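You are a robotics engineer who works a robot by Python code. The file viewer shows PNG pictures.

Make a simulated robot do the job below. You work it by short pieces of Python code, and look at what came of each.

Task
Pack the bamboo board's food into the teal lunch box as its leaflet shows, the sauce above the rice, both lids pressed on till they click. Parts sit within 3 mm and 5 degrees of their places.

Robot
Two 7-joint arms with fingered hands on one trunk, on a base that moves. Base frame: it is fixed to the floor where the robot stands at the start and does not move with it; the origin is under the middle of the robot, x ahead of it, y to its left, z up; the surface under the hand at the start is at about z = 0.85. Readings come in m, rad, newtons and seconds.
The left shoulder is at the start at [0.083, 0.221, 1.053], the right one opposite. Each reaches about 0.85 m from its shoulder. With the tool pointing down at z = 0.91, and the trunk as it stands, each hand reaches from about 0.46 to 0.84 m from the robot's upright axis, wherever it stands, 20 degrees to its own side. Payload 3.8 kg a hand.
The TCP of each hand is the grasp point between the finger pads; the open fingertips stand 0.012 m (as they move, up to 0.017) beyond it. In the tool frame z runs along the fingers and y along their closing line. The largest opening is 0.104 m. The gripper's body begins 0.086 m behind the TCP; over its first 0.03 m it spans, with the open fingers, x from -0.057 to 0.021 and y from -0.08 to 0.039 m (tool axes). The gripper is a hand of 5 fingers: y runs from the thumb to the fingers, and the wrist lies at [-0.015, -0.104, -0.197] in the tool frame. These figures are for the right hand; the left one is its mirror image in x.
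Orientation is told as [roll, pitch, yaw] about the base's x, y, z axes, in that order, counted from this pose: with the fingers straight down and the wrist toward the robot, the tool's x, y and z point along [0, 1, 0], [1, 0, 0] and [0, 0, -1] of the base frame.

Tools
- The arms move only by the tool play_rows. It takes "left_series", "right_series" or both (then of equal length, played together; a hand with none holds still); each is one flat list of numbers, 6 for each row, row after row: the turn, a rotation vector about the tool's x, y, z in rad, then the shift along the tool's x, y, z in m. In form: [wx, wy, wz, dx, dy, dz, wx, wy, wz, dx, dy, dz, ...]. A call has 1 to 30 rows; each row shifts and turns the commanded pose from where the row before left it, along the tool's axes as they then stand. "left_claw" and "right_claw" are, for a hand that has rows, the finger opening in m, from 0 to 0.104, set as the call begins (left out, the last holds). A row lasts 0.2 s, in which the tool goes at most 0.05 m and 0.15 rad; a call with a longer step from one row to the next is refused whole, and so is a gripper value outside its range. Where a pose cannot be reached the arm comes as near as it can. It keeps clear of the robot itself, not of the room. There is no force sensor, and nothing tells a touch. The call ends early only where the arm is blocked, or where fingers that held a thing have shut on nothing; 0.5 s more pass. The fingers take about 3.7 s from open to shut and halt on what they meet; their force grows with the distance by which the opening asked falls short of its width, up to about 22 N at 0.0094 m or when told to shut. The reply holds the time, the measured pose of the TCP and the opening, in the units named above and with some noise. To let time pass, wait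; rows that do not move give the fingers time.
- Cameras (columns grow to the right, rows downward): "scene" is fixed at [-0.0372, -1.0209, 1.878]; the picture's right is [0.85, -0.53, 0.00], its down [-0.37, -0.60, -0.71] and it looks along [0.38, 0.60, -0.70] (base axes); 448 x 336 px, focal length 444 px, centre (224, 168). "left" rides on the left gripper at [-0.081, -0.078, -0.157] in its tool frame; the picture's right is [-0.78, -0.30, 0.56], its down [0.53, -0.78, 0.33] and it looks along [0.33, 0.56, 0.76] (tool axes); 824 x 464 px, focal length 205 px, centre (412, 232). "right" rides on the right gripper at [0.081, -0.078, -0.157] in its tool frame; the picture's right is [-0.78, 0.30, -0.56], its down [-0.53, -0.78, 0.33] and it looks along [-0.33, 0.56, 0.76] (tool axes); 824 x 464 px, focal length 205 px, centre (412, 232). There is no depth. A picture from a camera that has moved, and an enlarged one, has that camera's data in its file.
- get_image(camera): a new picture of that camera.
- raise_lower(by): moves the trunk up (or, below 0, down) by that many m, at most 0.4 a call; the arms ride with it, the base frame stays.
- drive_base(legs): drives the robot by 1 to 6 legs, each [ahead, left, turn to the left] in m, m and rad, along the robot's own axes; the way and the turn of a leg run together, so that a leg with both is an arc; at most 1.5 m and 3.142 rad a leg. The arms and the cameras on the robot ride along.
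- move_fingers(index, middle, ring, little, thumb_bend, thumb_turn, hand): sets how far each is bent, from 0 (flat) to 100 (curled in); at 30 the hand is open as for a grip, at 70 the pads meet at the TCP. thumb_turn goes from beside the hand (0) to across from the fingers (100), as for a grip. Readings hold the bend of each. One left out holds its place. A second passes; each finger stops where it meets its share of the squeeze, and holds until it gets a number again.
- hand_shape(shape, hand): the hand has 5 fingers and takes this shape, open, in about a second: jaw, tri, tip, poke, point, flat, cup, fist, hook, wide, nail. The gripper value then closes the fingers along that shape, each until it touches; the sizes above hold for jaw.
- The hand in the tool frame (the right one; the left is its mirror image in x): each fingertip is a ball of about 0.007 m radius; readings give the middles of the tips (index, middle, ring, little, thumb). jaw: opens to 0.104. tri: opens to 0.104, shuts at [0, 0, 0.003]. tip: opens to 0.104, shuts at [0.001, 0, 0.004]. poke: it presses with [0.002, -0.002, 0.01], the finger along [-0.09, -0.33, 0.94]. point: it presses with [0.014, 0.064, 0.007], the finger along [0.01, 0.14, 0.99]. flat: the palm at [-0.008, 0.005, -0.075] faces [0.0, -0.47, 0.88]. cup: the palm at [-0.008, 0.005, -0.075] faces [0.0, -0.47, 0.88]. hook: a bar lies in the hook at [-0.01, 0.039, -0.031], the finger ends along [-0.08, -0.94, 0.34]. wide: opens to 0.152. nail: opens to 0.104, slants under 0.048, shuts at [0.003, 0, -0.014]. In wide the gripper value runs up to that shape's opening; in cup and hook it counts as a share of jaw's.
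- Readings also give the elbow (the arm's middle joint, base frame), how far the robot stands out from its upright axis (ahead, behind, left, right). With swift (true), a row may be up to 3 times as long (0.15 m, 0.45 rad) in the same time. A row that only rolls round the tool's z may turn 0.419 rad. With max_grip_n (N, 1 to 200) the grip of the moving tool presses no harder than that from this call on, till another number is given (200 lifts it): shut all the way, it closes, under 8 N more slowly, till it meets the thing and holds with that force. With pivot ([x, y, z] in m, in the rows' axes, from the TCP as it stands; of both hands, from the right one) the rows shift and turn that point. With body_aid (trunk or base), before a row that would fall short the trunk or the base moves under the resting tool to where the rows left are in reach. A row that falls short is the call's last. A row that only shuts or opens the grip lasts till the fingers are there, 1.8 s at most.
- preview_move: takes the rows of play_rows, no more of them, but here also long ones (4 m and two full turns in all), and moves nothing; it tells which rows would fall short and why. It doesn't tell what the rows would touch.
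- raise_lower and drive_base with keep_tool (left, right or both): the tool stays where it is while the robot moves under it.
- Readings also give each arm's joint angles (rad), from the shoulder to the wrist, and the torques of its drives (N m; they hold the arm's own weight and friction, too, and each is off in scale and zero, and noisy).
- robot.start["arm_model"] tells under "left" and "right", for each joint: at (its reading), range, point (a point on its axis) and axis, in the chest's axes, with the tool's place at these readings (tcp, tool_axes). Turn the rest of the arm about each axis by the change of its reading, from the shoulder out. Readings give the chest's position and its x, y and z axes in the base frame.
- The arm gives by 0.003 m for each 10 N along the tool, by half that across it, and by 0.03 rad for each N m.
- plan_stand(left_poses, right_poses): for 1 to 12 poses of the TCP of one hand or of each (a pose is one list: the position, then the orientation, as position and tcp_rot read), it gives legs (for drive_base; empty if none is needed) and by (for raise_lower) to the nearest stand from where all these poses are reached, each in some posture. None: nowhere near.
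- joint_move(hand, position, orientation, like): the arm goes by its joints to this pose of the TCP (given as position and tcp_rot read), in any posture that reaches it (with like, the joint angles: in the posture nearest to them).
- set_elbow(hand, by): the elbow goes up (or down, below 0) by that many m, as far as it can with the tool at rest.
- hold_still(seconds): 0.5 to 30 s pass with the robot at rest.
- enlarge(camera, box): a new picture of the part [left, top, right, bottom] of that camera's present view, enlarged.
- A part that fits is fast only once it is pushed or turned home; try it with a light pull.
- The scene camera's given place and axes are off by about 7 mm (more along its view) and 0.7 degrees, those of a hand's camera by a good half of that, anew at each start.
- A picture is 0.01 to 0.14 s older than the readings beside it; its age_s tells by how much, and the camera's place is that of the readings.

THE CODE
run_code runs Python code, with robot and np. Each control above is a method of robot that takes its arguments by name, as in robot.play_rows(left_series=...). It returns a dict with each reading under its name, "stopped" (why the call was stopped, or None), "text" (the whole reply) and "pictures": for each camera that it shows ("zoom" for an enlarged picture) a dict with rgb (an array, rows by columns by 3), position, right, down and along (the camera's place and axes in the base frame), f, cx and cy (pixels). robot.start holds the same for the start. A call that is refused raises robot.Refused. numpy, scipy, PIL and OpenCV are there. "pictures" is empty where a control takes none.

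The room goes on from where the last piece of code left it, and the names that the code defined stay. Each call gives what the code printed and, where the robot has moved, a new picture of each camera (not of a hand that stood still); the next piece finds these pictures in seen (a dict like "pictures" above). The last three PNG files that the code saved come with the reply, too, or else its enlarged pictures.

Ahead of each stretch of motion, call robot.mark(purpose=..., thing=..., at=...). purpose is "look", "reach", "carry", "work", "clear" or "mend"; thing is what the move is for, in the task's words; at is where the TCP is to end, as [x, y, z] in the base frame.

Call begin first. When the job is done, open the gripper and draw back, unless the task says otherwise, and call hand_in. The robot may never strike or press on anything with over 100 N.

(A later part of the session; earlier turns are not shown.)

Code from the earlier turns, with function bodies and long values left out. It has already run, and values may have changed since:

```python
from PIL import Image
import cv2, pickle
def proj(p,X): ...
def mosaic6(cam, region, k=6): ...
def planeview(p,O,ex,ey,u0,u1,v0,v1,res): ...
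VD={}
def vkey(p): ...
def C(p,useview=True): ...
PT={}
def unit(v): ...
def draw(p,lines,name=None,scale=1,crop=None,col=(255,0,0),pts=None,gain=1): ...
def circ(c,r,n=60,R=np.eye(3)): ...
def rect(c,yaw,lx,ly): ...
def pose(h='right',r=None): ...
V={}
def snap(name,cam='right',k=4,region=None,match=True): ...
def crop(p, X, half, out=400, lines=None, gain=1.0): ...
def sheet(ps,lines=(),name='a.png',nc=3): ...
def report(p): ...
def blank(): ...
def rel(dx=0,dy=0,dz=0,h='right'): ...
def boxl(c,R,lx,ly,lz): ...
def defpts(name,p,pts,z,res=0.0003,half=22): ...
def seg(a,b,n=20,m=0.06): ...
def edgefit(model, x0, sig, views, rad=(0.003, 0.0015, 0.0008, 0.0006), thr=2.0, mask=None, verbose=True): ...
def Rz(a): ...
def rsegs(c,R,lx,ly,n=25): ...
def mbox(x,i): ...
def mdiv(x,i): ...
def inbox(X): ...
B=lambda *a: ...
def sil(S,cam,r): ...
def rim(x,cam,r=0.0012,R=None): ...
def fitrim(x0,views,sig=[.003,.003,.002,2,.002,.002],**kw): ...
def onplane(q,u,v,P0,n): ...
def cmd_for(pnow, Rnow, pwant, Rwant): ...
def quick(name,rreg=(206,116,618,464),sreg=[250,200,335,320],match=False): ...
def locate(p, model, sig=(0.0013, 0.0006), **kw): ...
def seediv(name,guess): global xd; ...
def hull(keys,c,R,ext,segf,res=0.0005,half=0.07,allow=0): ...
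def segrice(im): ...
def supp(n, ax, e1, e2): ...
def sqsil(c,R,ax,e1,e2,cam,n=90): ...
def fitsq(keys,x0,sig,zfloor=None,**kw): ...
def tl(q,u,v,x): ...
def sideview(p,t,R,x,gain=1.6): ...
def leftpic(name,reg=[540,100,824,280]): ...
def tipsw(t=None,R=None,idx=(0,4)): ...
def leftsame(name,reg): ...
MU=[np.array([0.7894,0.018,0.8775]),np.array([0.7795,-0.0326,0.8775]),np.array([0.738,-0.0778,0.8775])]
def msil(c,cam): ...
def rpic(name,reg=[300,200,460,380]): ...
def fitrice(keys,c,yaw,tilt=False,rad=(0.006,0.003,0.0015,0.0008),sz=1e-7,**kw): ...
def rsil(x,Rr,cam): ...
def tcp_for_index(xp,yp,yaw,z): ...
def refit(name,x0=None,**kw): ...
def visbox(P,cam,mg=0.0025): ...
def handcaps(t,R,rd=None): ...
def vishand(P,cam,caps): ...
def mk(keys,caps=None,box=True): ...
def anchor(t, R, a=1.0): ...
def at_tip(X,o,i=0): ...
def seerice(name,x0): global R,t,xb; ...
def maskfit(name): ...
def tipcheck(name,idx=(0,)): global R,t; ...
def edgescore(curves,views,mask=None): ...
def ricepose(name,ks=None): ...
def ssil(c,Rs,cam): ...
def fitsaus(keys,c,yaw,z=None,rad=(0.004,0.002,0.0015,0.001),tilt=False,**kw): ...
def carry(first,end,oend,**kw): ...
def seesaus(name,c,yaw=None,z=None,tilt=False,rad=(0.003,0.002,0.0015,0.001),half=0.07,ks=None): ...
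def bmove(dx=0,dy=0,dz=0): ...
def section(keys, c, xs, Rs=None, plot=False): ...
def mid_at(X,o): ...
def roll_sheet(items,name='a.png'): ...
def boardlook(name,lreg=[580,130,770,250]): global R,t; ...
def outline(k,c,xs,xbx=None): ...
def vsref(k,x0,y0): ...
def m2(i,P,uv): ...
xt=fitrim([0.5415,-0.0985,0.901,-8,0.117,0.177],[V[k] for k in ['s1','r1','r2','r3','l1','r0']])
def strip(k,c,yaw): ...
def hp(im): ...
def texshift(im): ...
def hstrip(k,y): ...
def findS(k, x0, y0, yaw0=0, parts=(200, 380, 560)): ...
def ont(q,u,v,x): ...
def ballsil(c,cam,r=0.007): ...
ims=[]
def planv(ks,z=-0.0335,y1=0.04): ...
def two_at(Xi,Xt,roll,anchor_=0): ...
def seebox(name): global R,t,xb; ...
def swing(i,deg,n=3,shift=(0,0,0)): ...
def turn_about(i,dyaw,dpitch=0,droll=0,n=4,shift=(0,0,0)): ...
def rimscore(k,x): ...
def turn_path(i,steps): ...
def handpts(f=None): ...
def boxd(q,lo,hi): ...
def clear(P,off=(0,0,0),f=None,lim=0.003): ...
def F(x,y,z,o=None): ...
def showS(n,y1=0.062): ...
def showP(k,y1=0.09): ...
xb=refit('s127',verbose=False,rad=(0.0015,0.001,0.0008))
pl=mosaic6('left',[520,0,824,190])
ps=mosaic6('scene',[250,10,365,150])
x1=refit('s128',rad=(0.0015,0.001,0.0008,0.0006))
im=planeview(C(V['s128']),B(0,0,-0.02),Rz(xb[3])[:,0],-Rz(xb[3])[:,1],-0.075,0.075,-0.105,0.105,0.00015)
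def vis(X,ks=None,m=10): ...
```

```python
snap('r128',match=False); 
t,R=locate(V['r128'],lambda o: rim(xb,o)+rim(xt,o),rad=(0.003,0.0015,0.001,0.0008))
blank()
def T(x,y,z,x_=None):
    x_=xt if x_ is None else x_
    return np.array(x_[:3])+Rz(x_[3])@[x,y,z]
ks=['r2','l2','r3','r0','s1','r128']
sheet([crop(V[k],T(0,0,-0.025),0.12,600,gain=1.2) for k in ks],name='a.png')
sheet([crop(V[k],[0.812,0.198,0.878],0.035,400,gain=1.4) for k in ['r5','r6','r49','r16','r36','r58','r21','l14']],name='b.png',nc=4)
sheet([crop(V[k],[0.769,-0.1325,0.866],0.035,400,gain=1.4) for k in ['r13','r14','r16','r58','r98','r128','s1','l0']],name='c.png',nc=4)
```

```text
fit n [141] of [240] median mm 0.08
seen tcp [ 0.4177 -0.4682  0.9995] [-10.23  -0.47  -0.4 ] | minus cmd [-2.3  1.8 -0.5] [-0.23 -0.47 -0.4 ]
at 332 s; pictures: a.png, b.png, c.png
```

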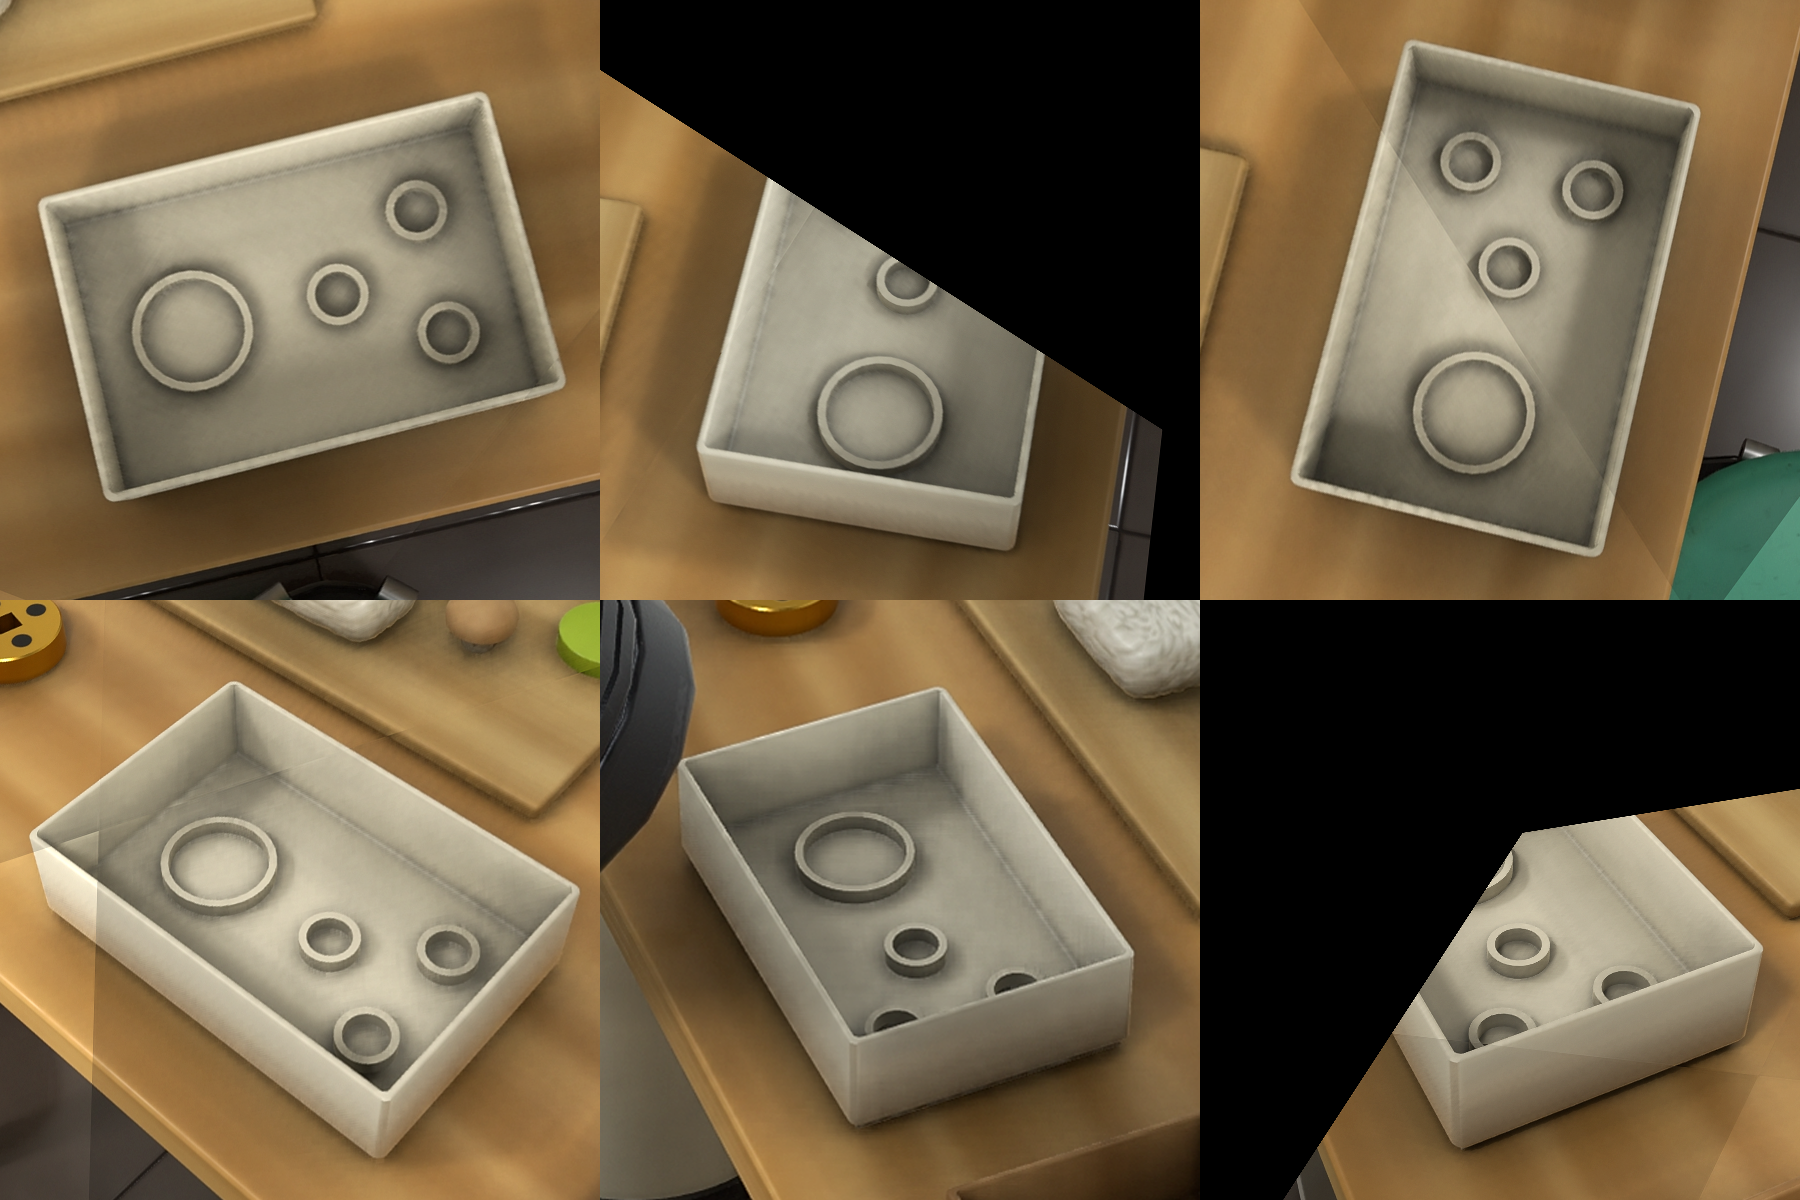

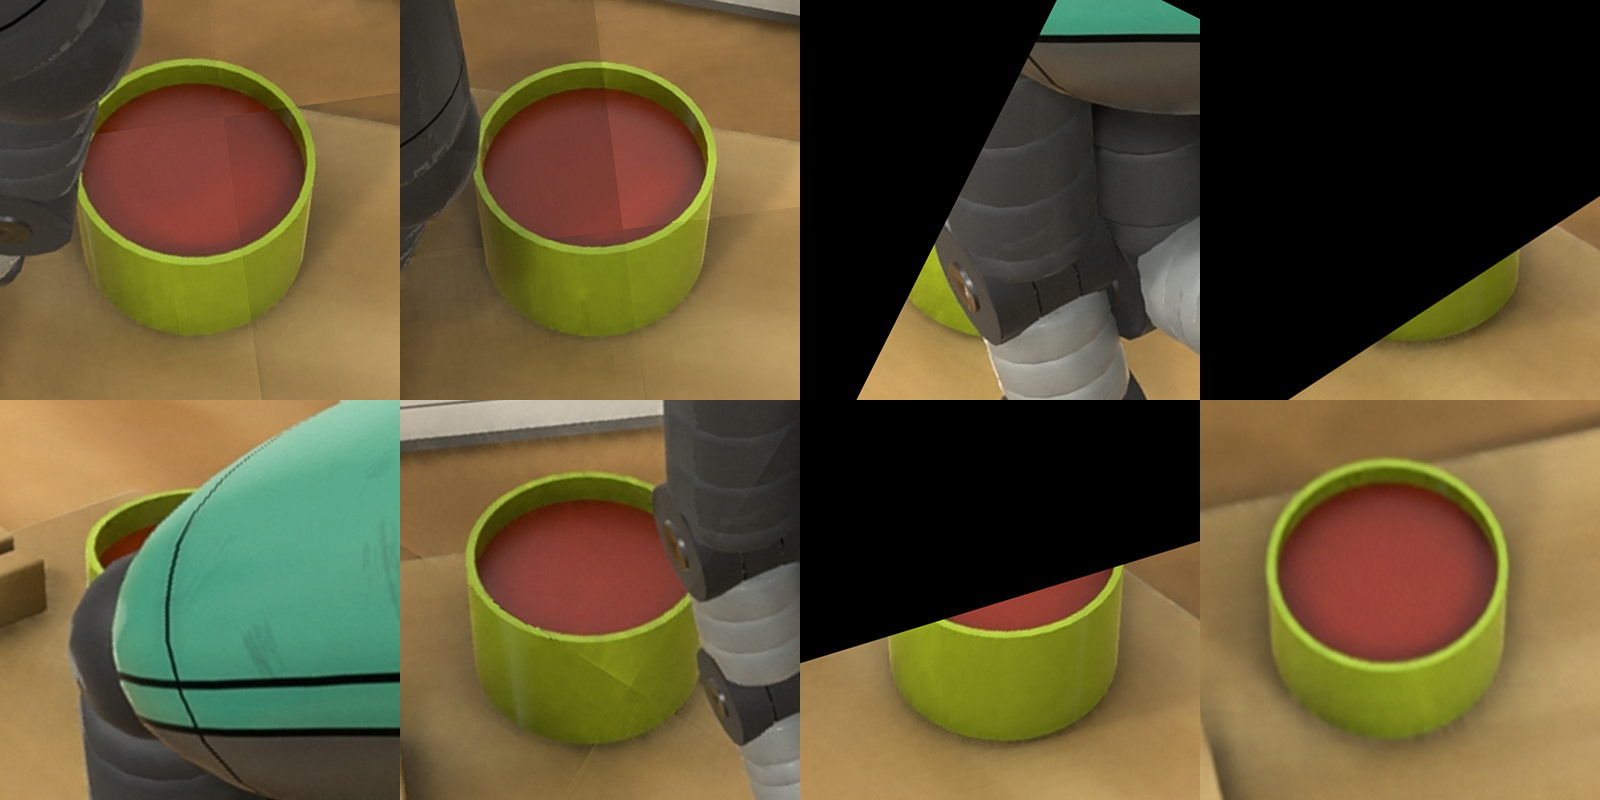

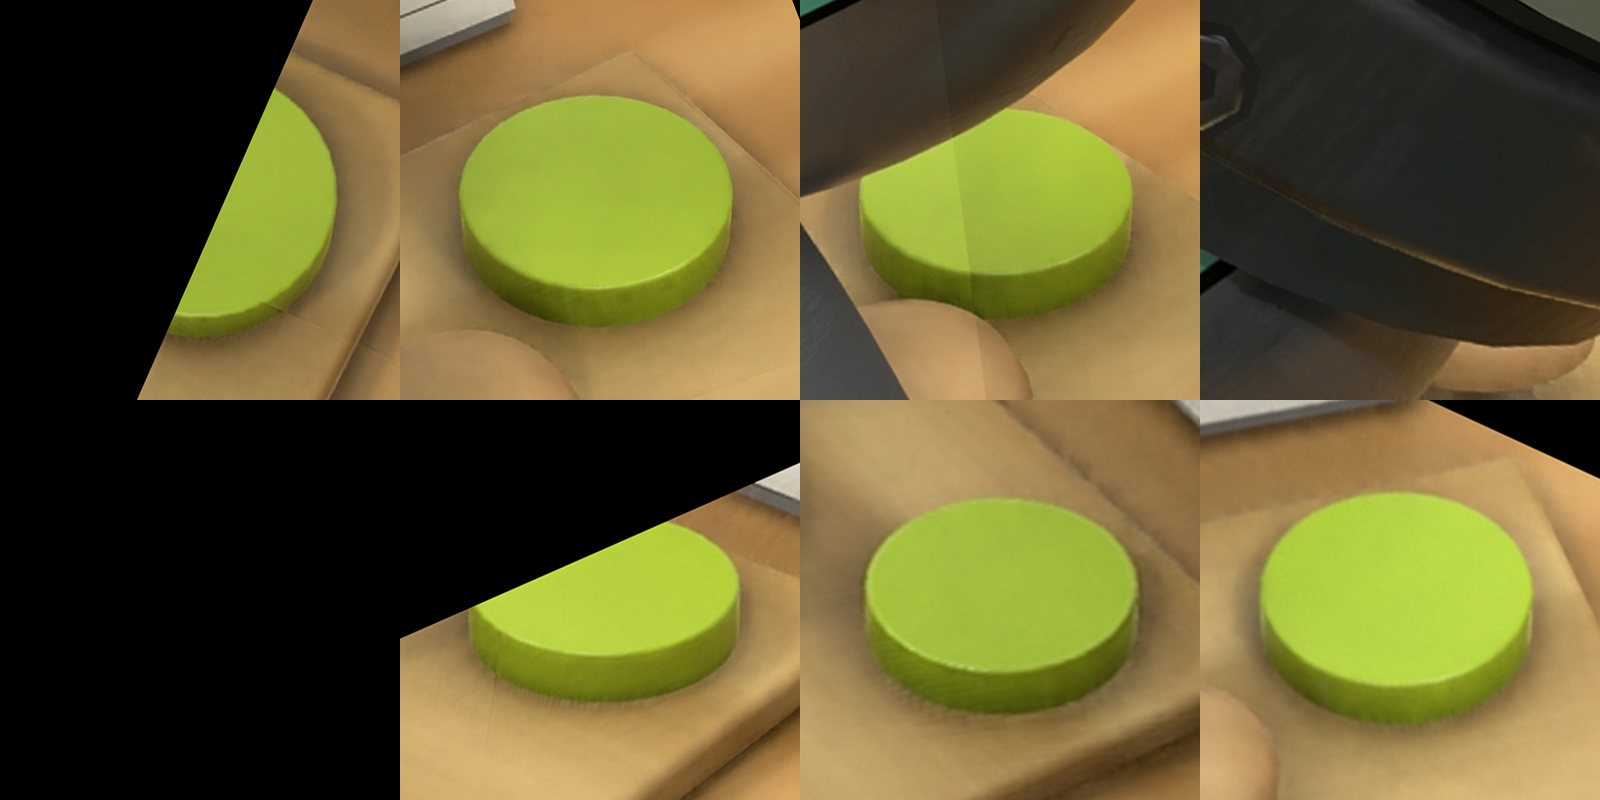

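```python
def inimg(ks):
    def m(i,P,uv):
        H,W=V[ks[i]]['rgb'].shape[:2]; return (uv[:,0]>5)&(uv[:,0]<W-5)&(uv[:,1]>5)&(uv[:,1]<H-5)
    return m
def intray(X,x_=None):
    x_=xt if x_ is None else x_
    return (np.array(X)-x_[:3])@Rz(x_[3])
ks=['r1','r2','r3','r0','s1','l1']
xt=fitrim(xt,[V[k] for k in ks],rad=(0.0015,0.001,0.0008)); print(xt)
RG=[]
for c,ro,ri in [((0,0.045),0.025,0.022),((0,-0.016),0.0128,0.0098),((0.026,-0.056),0.0128,0.0098),((-0.026,-0.056),0.0128,0.0098)]:
    kk=['r2','r3','r0','r1']+(['s1'] if c[0]==0 else [])
    x=edgefit(lambda x,i:[circ(T(*x[:3]),x[3]),circ(T(*x[:3]),x[4])],[c[0],c[1],-0.035,ro,ri],[.003]*5,[V[k] for k in kk],rad=(0.0014,0.001,0.0008,0.0006)); print((x*1000).round(2)); RG.append(x)
def cylcur(c,r,h,cam,ri=None,R=np.eye(3),n=48):
    # top circle, front half of bottom circle and side lines; c = centre of top
    c=np.array(c); dl=R.T@(cam-c); a0=np.arctan2(dl[1],dl[0]); al=np.arccos(min(1,r/np.hypot(*dl[:2])))
    a=a0+np.linspace(-al,al,n//2); bot=c+np.stack([r*np.cos(a),r*np.sin(a),0*a-h],1)@R.T
    o=[circ(c,r,n,R),bot]+[seg(b,b+R[:,2]*h,8) for b in (bot[0],bot[-1])]
    if ri: o.append(circ(c,ri,n,R))
    return o
ks=['r5','r6','r58','l14','s1','r7','r4']; cams=[C(V[k])['position'] for k in ks]
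xc=edgefit(lambda x,i:cylcur(x[:3],x[3],x[4],cams[i],x[5]),[0.812,0.198,0.8895,0.02,0.028,0.0185],[.003]*6,[V[k] for k in ks],rad=(0.002,0.001,0.0007,0.0006),mask=inimg(ks)); print('cup',xc)
sheet([draw(q,[cylcur(xc[:3],xc[3],xc[4],q['position'],xc[5])]) for q in [crop(V[k],[0.812,0.198,0.878],0.035,400,gain=1.4) for k in ks]],name='b.png',nc=4)
ks=['r13','r14','r4','r128','s1','l0']; cams=[C(V[k])['position'] for k in ks]
xg=edgefit(lambda x,i:cylcur(x[:3],x[3],x[4],cams[i]),[0.769,-0.1325,0.8705,0.0235,0.009],[.003]*5,[V[k] for k in ks],rad=(0.002,0.001,0.0007,0.0006),mask=inimg(ks)); print('glid',xg)
sheet([draw(q,[cylcur(xg[:3],xg[3],xg[4],q['position'])]) for q in [crop(V[k],xg[:3],0.035,400,gain=1.4) for k in ks]],name='c.png',nc=3)
L=[[circ(T(*x[:3]),x[j]) for x in RG for j in (3,4)],[circ(T(x[0],x[1],x[2]-0.007),x[3]) for x in RG],rect(T(0,0,-0.045),Rz(xt[3]),0.12,0.18),rect(T(0,0,-0.042),Rz(xt[3]),0.114,0.174)]
sheet([crop(V[k],T(0,-0.04,-0.025),0.085,850,gain=1.2) for k in ['r0','r128','s1','r2']],L,name='a.png',nc=2)
```

```text
fit n [120, 120, 120, 120, 118, 120] of [120, 120, 120, 120, 120, 120] median mm 0.11
[ 0.5414 -0.0986  0.9019 -7.9698  0.1169  0.1768]
fit n [120, 120, 120, 120, 120] of [120, 120, 120, 120, 120] median mm 0.04
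[ -0.16  45.14 -35.61  24.52  21.23]
fit n [120, 120, 120, 120, 120] of [120, 120, 120, 120, 120] median mm 0.04
[ -0.13 -15.85 -35.66  12.51   9.21]
fit n [120, 120, 120, 120] of [120, 120, 120, 120] median mm 0.04
[ 25.88 -55.84 -35.69  12.52   9.23]
fit n [120, 117, 120, 120] of [120, 120, 120, 120] median mm 0.04
[-26.14 -55.83 -35.73  12.54   9.25]
fit n [120, 124, 111, 116, 134, 126, 136] of [136, 136, 136, 136, 136, 136, 136] median mm 0.09
cup [0.8147 0.1993 0.8876 0.0193 0.0288 0.0192]
fit n [43, 88, 88, 54, 88, 88] of [88, 88, 88, 88, 88, 88] median mm 0.09
glid [ 0.7697 -0.1322  0.8688  0.0237  0.0094]
at 332 s; pictures: b.png, c.png, a.png
```

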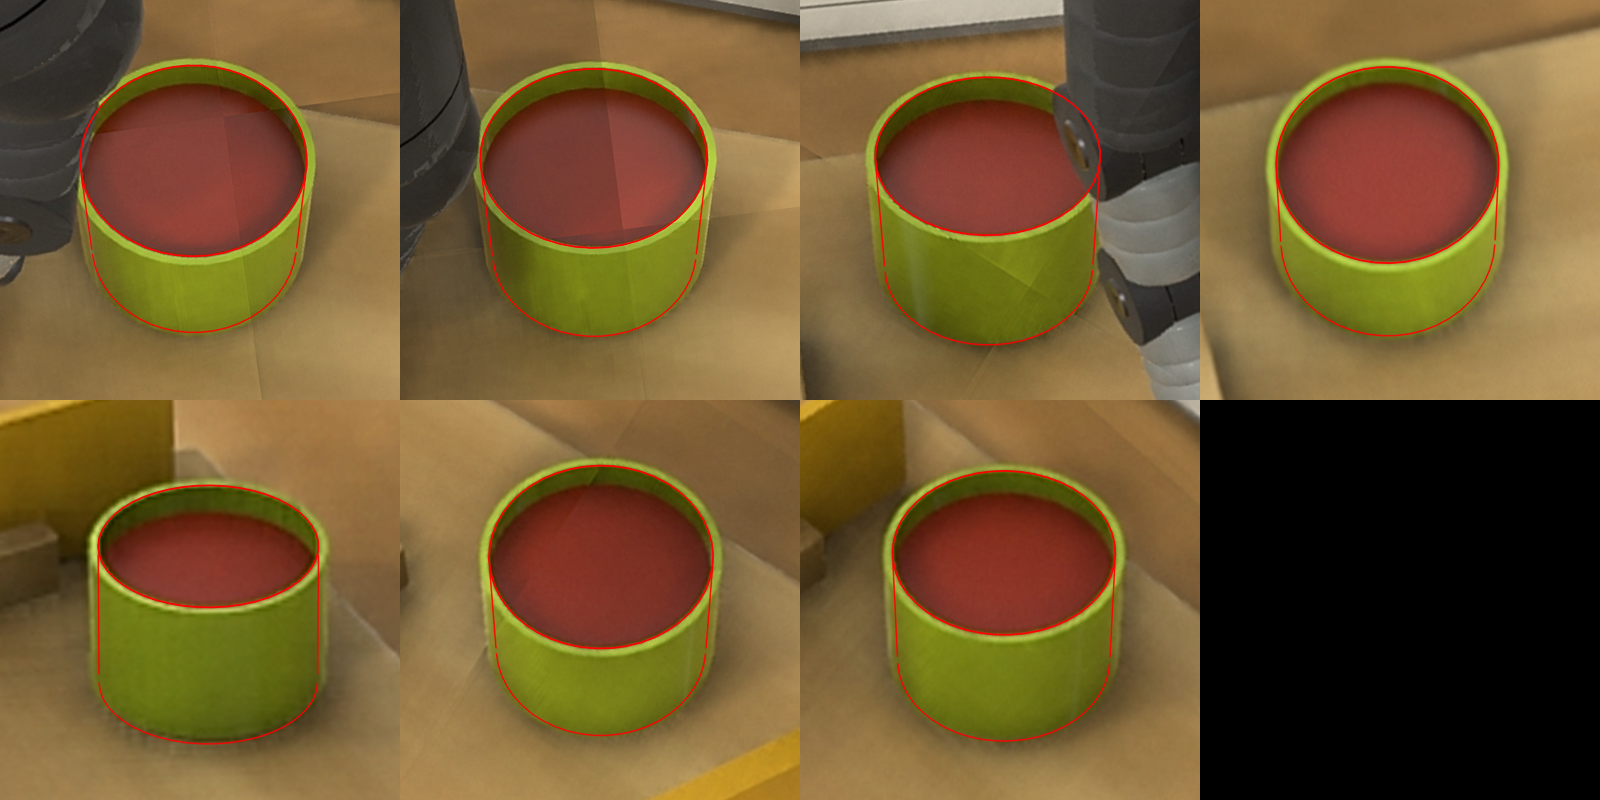

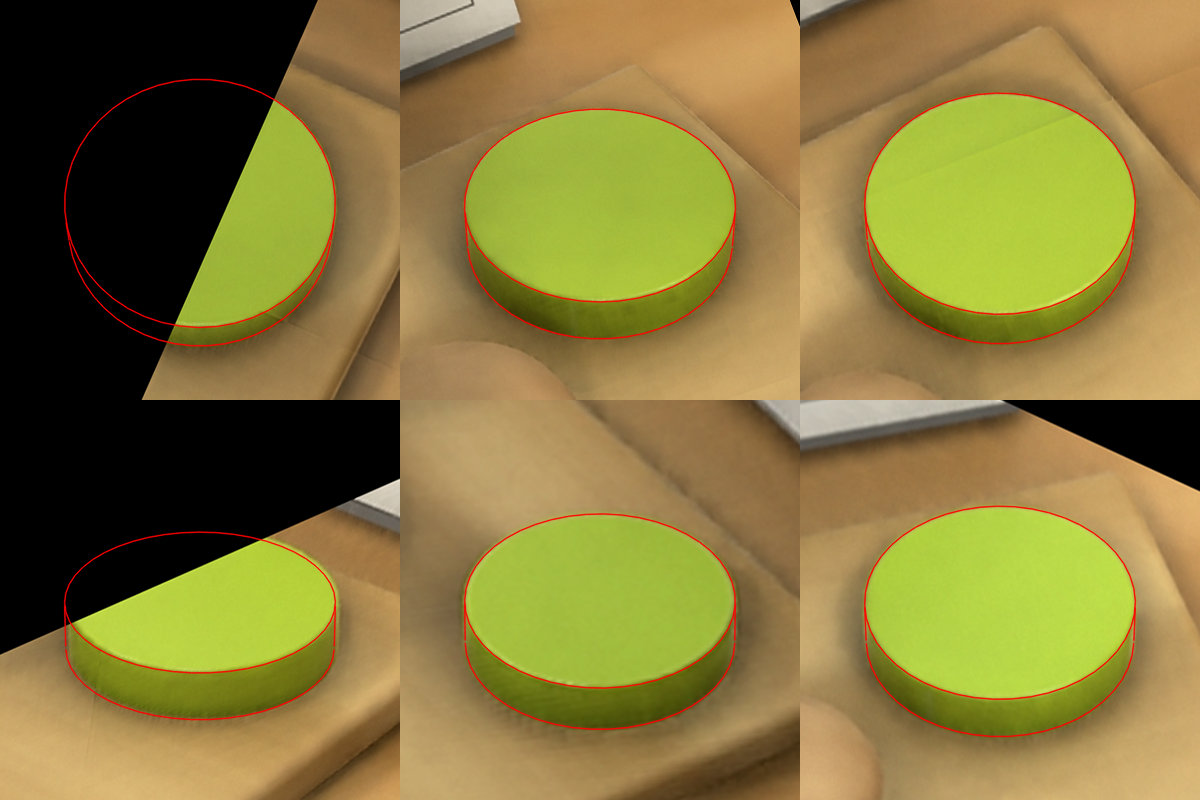

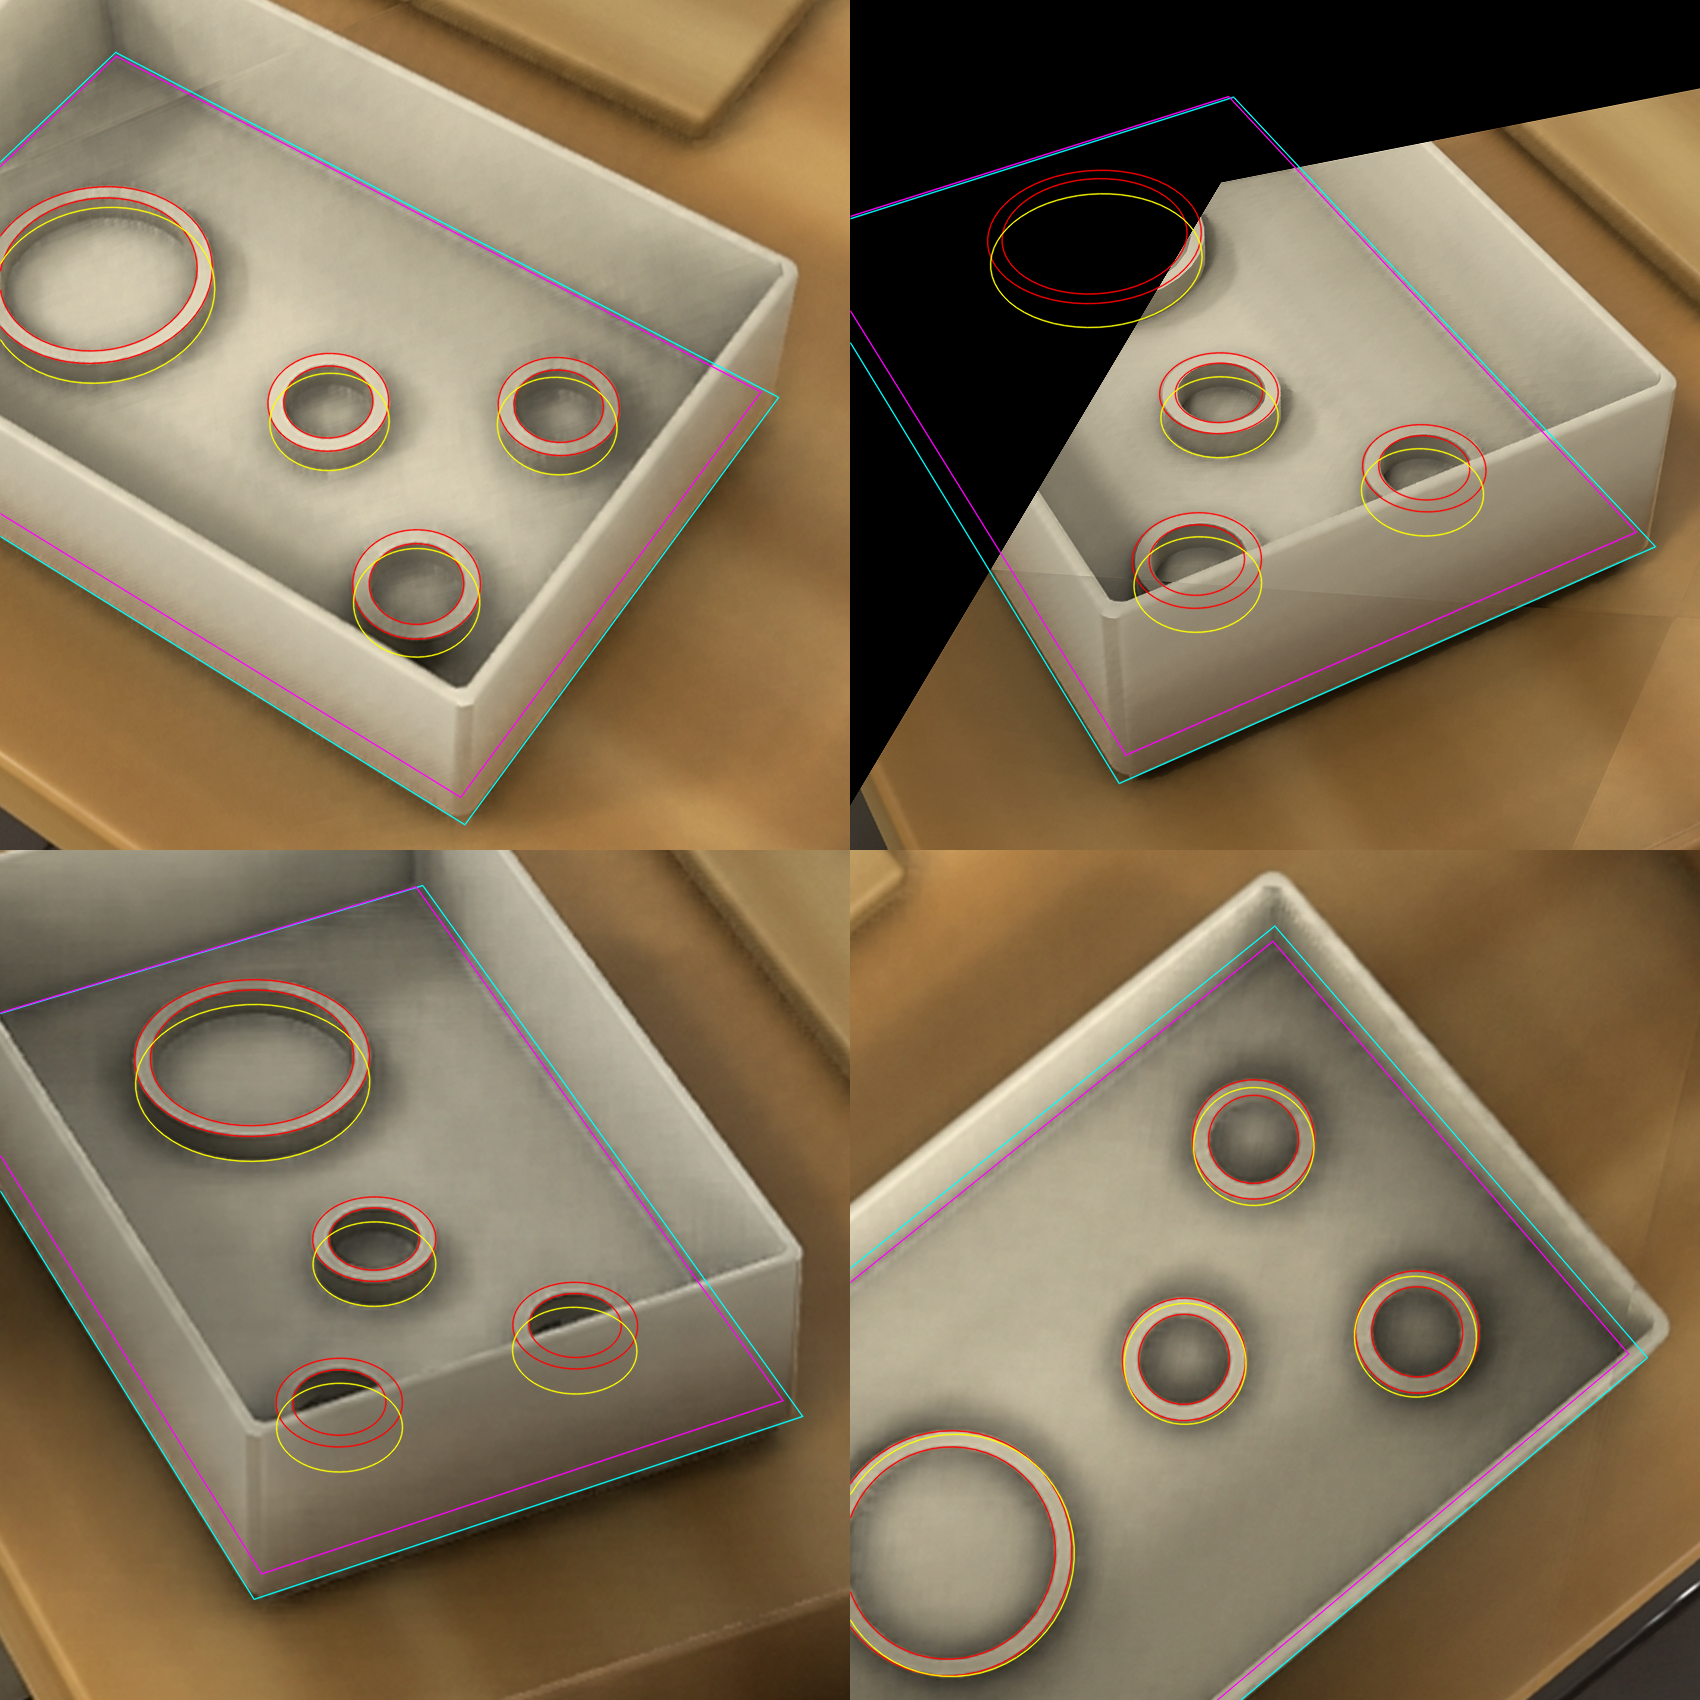

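```python
ks=['r5','r6','r58','l14','s1','r7','r4']; cams=[C(V[k])['position'] for k in ks]
xc=edgefit(lambda x,i:cylcur(x[:3],x[3],x[4],cams[i],x[5]),[0.8147,0.1993,0.8876,0.0208,0.028,0.0192],[.003]*6,[V[k] for k in ks],rad=(0.0008,0.0007,0.0006),mask=inimg(ks)); print('cup',xc)
print(MU)
ks=['r5','r6','r58','r14','r35','r36','r48','l14','s1']
sheet([crop(V[k],[0.6,0.285,0.86],0.12,600,gain=1.5) for k in ks],name='a.png')
for m in MU: print([a[:4] for a in vis(np.array(m[:3])) if a[3]<40])
```

```text
fit n [134, 135, 118, 135, 131, 136, 134] of [136, 136, 136, 136, 136, 136, 136] median mm 0.07
cup [0.8147 0.1993 0.8876 0.0208 0.0262 0.0192]
[array([0.7894, 0.018 , 0.8775]), array([ 0.7795, -0.0326,  0.8775]), array([ 0.738 , -0.0778,  0.8775])]
[('s1', np.float64(1.63), -128, 37), ('r0', np.float64(1.75), -151, 34), ('s0', np.float64(1.63), -128, 37), ('s13', np.float64(1.63), -128, 37), ('s14', np.float64(1.63), -128, 37), ('s15', np.float64(1.63), -128, 37), ('s16', np.float64(1.63), -128, 37), ('s19', np.float64(1.63), -128, 37), ('s21', np.float64(1.63), -128, 37), ('s25', np.float64(1.63), -128, 37), ('r58', np.float64(2.91), 122, 34)]
[('s1', np.float64(1.67), -130, 38), ('r0', np.float64(1.71), -155, 35), ('s0', np.float64(1.67), -130, 38), ('s13', np.float64(1.67), -130, 38), ('s14', np.float64(1.67), -130, 38), ('s15', np.float64(1.67), -130, 38), ('s16', np.float64(1.67), -130, 38), ('s19', np.float64(1.67), -130, 38), ('s21', np.float64(1.67), -130, 38), ('s25', np.float64(1.67), -130, 38), ('r58', np.float64(2.85), 115, 30)]
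[('s1', np.float64(1.71), -129, 39), ('r0', np.float64(1.74), -158, 38), ('s0', np.float64(1.71), -129, 39), ('s13', np.float64(1.71), -129, 39), ('s14', np.float64(1.71), -129, 39), ('s15', np.float64(1.71), -129, 39), ('s16', np.float64(1.71), -129, 39), ('s19', np.float64(1.71), -129, 39), ('s21', np.float64(1.71), -129, 39), ('s25', np.float64(1.71), -129, 39), ('r58', np.float64(3.01), 106, 28)]
at 332 s; pictures: a.png
```

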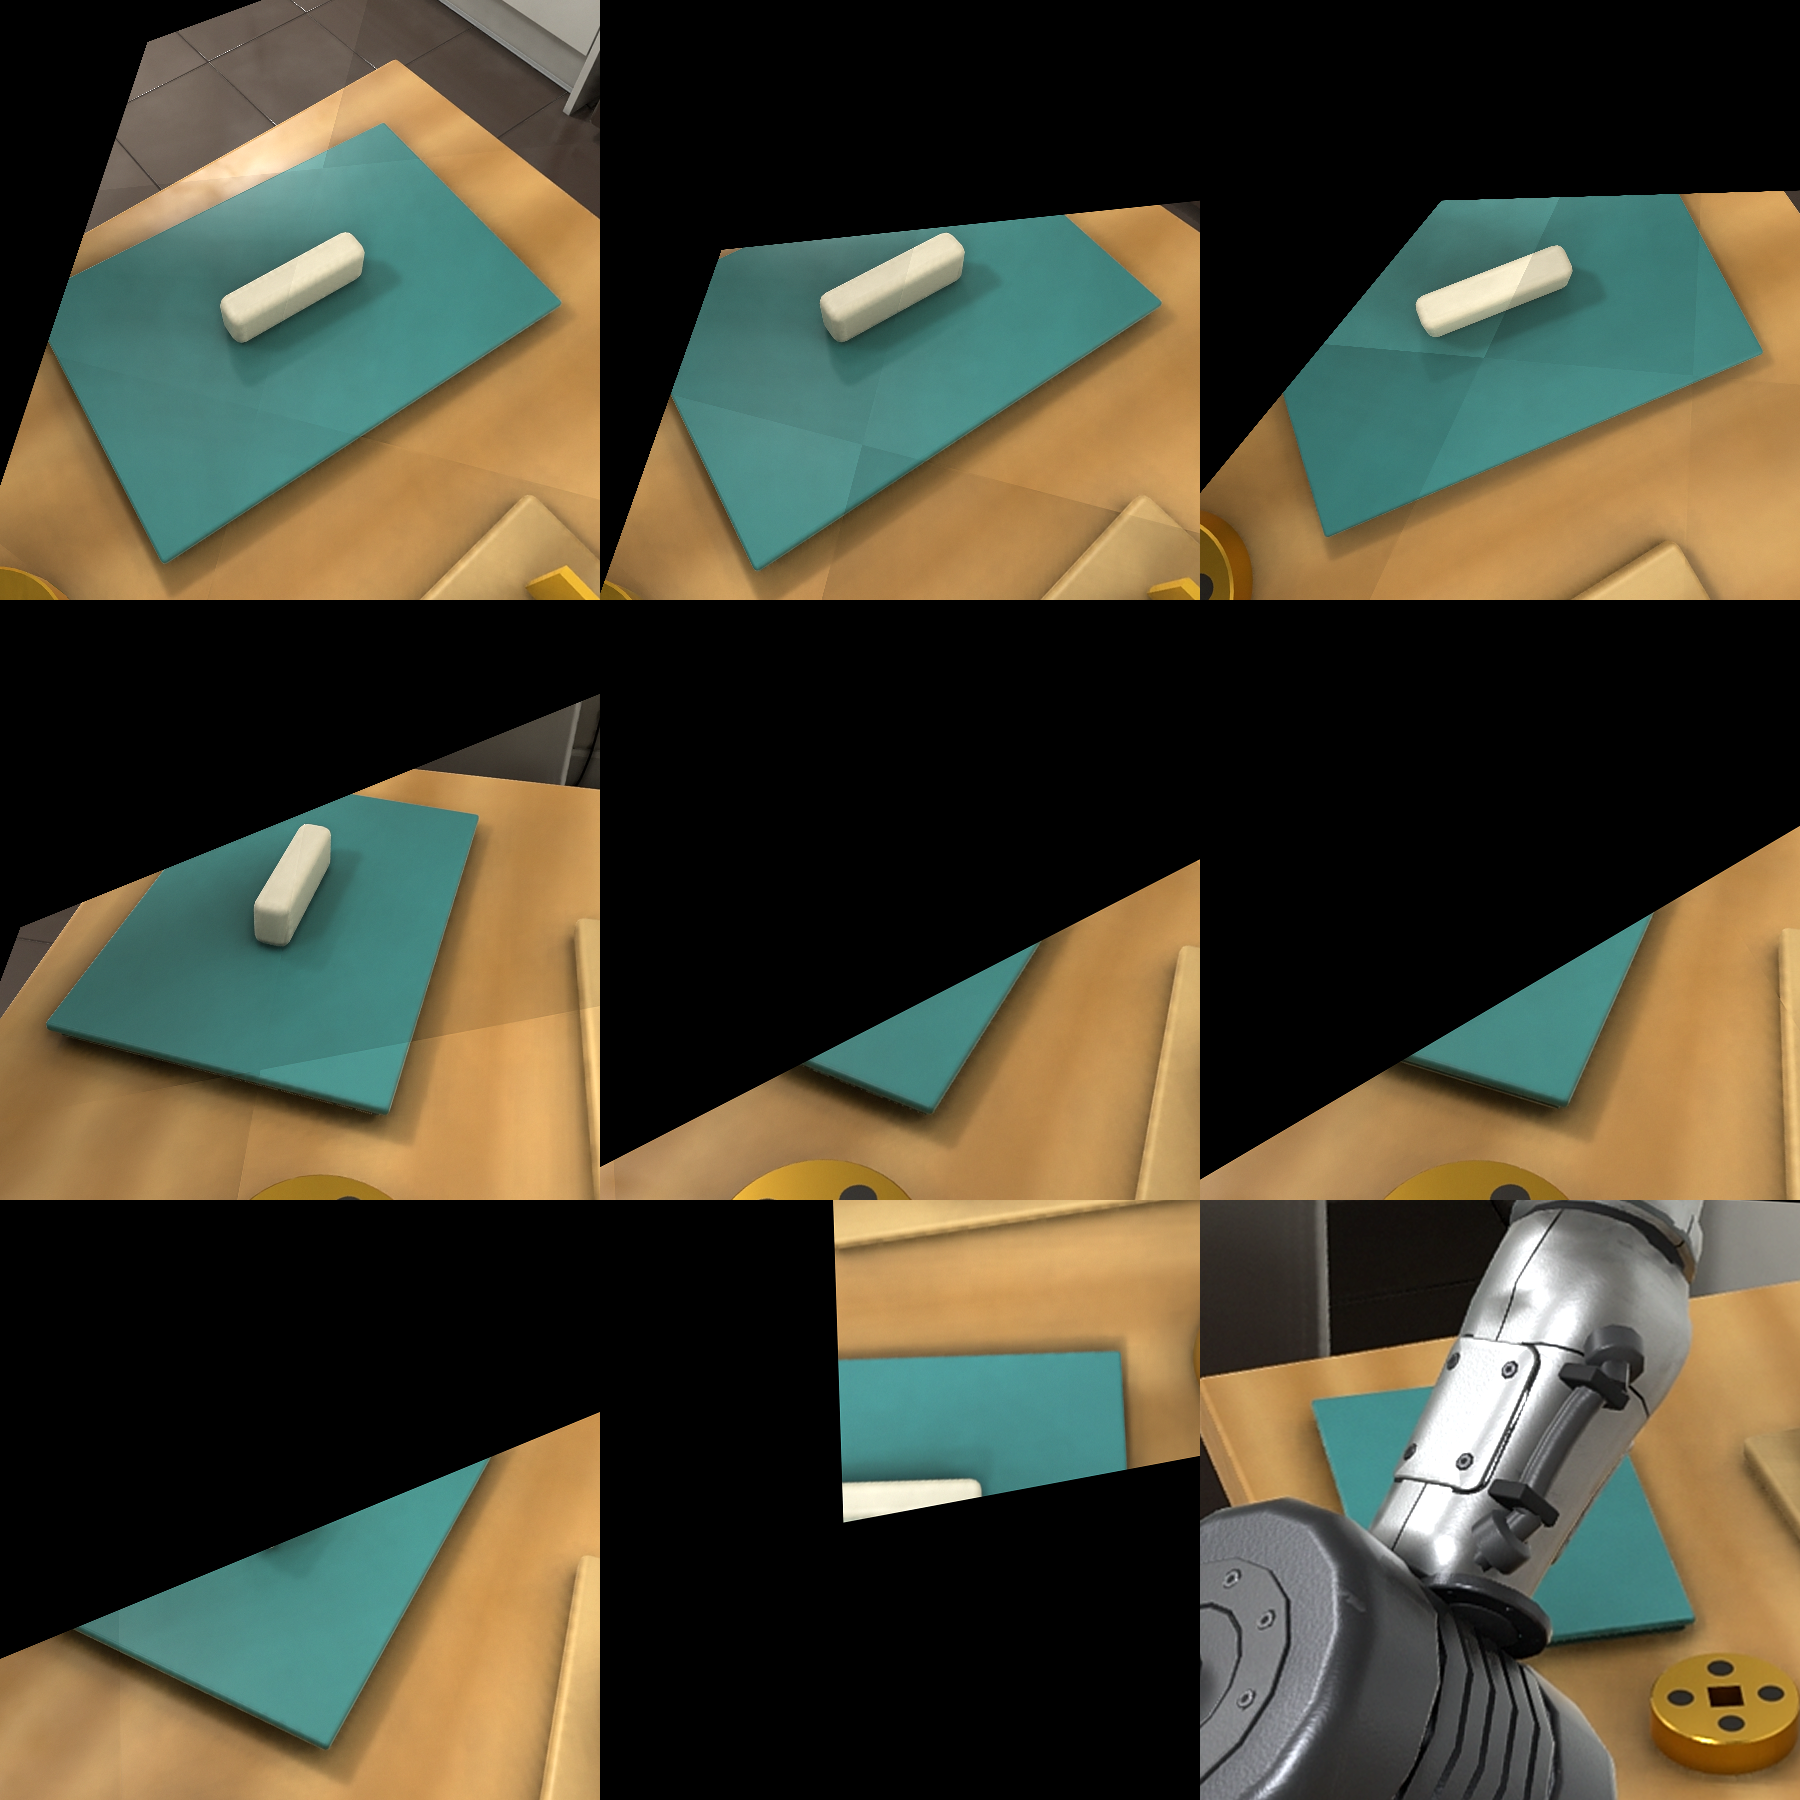

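```python
leftsame('l128',[500,130,824,340]); V['s128b']=mosaic6('scene',[160,70,310,190]); blank()
from scipy.spatial import ConvexHull
def hull3(P,cam,n=100):
    # silhouette of a convex point cloud
    a=unit(P.mean(0)-cam); e1=unit(np.cross(a,[0.3,0.2,1])); e2=np.cross(a,e1); Q=P-cam; uv=np.stack([Q@e1,Q@e2],1)/(Q@a)[:,None]
    h=ConvexHull(uv).vertices; h=np.r_[h,h[0]]; return P[h]
def rbox(c,R,hs,r,cam,n=14):
    # silhouette edges of a box with rounded edges
    c=np.array(c); hs=np.array(hs); dl=R.T@(cam-c); o=[]
    for ax in range(3):
        a1,a2=[(1,2),(0,2),(0,1)][ax]
        for s1 in (-1,1):
            for s2 in (-1,1):
                if (s1*dl[a1]>hs[a1])!=(s2*dl[a2]>hs[a2]) and hs[ax]>0.004:
                    p=np.zeros(3); p[a1]=s1*(hs[a1]-r); p[a2]=s2*(hs[a2]-r); e=np.eye(3)[ax]*(hs[ax]-r)
                    o.append(sil(seg(c+R@(p-e),c+R@(p+e),n if hs[ax]>0.02 else 5),cam,r))
    return o
ks=['r5','r58','r14','r4','r7','l128','s128b']; cams=[C(V[k])['position'] for k in ks]
c0=(PT['lidFR']+PT['lidNR'])/2+Rz(-14.5)@[0,0.089,0]; print(c0)
def tlid(x,cam,handle=True):
    R_=Rz(x[3]); c=np.array(x[:3])
    return rbox(c-[0,0,0.0015],R_,[x[4]/2,x[5]/2,0.0015],0.001,cam,24)+(rbox(c+[0,0,x[8]/2],R_,np.array(x[6:9])/2,0.003,cam) if handle else [])
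xl=edgefit(lambda x,i:tlid(x,cams[i]),[c0[0],c0[1],0.859,-14.5,0.12,0.18,0.013,0.06,0.018],[.003,.003,.003,2,.001,.001,.003,.003,.003],[V[k] for k in ks],rad=(0.003,0.002,0.001,0.0007),mask=inimg(ks)); print('tlid',xl)
sheet([draw(q,[tlid(xl,q['position'])]) for q in [crop(V[k],xl[:3],0.12,600,gain=1.4) for k in ['r5','r58','r14','r7','l128','s128b']]],name='a.png',nc=3)
ims=[]
for m in MU:
    for k in ['s128b','r58','l128','r14']:
        q=crop(V[k],m,0.03,400,gain=1.7); ims.append(draw(q,[[msil(m,q['position'])],circ(m-[0,0,0.017],0.008)]))
sheet(ims,name='b.png',nc=4)
```

```text
[0.5987 0.2834 0.8588]
Traceback (most recent call last):
  File "code183", line 23, in <module>
    xl=edgefit(lambda x,i:tlid(x,cams[i]),[c0[0],c0[1],0.859,-14.5,0.12,0.18,0.013,0.06,0.018],[.003,.003,.003,2,.001,.001,.003,.003,.003],[V[k] for k in ks],rad=(0.003,0.002,0.001,0.0007),mask=inimg(ks)); print('tlid',xl)
  File "code28", line 35, in edgefit
    so=least_squares(fr,x,loss='cauchy',f_scale=max(0.6,rd/0.0012),x_scale=sig); x=so.x
  File "code28", line 33, in fr
    o=[(((proj(pc,np.vstack(model(y,i)))-D[i][0])*D[i][1]).sum(1)/D[i][2]/0.0003)[D[i][3]] for i,pc in enumerate(pcs)]
          ~~~~~~~~~~~~~~~~~~~~~~~~~~~~~~^~~~~~~~
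ValueError: operands could not be broadcast together with shapes (162,2) (144,2)
at 332 s; pictures: z.png
```

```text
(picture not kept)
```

```python
def rbox(c,R,hs,r,cam,n=14,ref=None):
    c=np.array(c); hs=np.array(hs); c0_,R0_,h0_=ref or (c,R,hs); dl=R0_.T@(cam-c0_); o=[]
    for ax in range(3):
        a1,a2=[(1,2),(0,2),(0,1)][ax]
        for s1 in (-1,1):
            for s2 in (-1,1):
                if (s1*dl[a1]>h0_[a1])!=(s2*dl[a2]>h0_[a2]) and h0_[ax]>0.004:
                    p=np.zeros(3); p[a1]=s1*(hs[a1]-r); p[a2]=s2*(hs[a2]-r); e=np.eye(3)[ax]*(hs[ax]-r)
                    o.append(sil(seg(c+R@(p-e),c+R@(p+e),n if h0_[ax]>0.02 else 5),cam,r))
    return o
xl=np.array([c0[0],c0[1],0.859,-14.5,0.12,0.18,0.013,0.06,0.018])
def tlid(x,cam,handle=True,x0=None):
    def parts(x):
        R_=Rz(x[3]); c=np.array(x[:3]); return [(c-[0,0,0.0015],R_,np.array([x[4]/2,x[5]/2,0.0015])),(c+[0,0,x[8]/2],R_,np.array(x[6:9])/2)]
    a=parts(x); b=parts(x if x0 is None else x0)
    return rbox(*a[0],0.001,cam,24,b[0])+(rbox(*a[1],0.003,cam,14,b[1]) if handle else [])
xl=edgefit(lambda x,i:tlid(x,cams[i],x0=xl),xl,[.003,.003,.003,2,.001,.001,.003,.003,.003],[V[k] for k in ks],rad=(0.003,0.002,0.001,0.0007),mask=inimg(ks)); print('tlid',xl)
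sheet([draw(q,[tlid(xl,q['position'])]) for q in [crop(V[k],xl[:3],0.12,600,gain=1.4) for k in ['r5','r58','r14','r7','l128','s128b']]],name='a.png',nc=3)
ims=[]
for m in MU:
    for k in ['s128b','r58','l128','r14']:
        q=crop(V[k],m,0.03,400,gain=1.7); ims.append(draw(q,[[msil(m,q['position'])],circ(m-[0,0,0.017],0.008)]))
sheet(ims,name='b.png',nc=4)
```

```text
fit n [106, 72, 62, 76, 68, 96, 97] of [144, 144, 144, 144, 144, 144, 144] median mm 0.25
tlid [  0.5979   0.2836   0.8593 -14.515    0.1202   0.18     0.013    0.0591
   0.0191]
at 332 s; pictures: a.png, b.png
```

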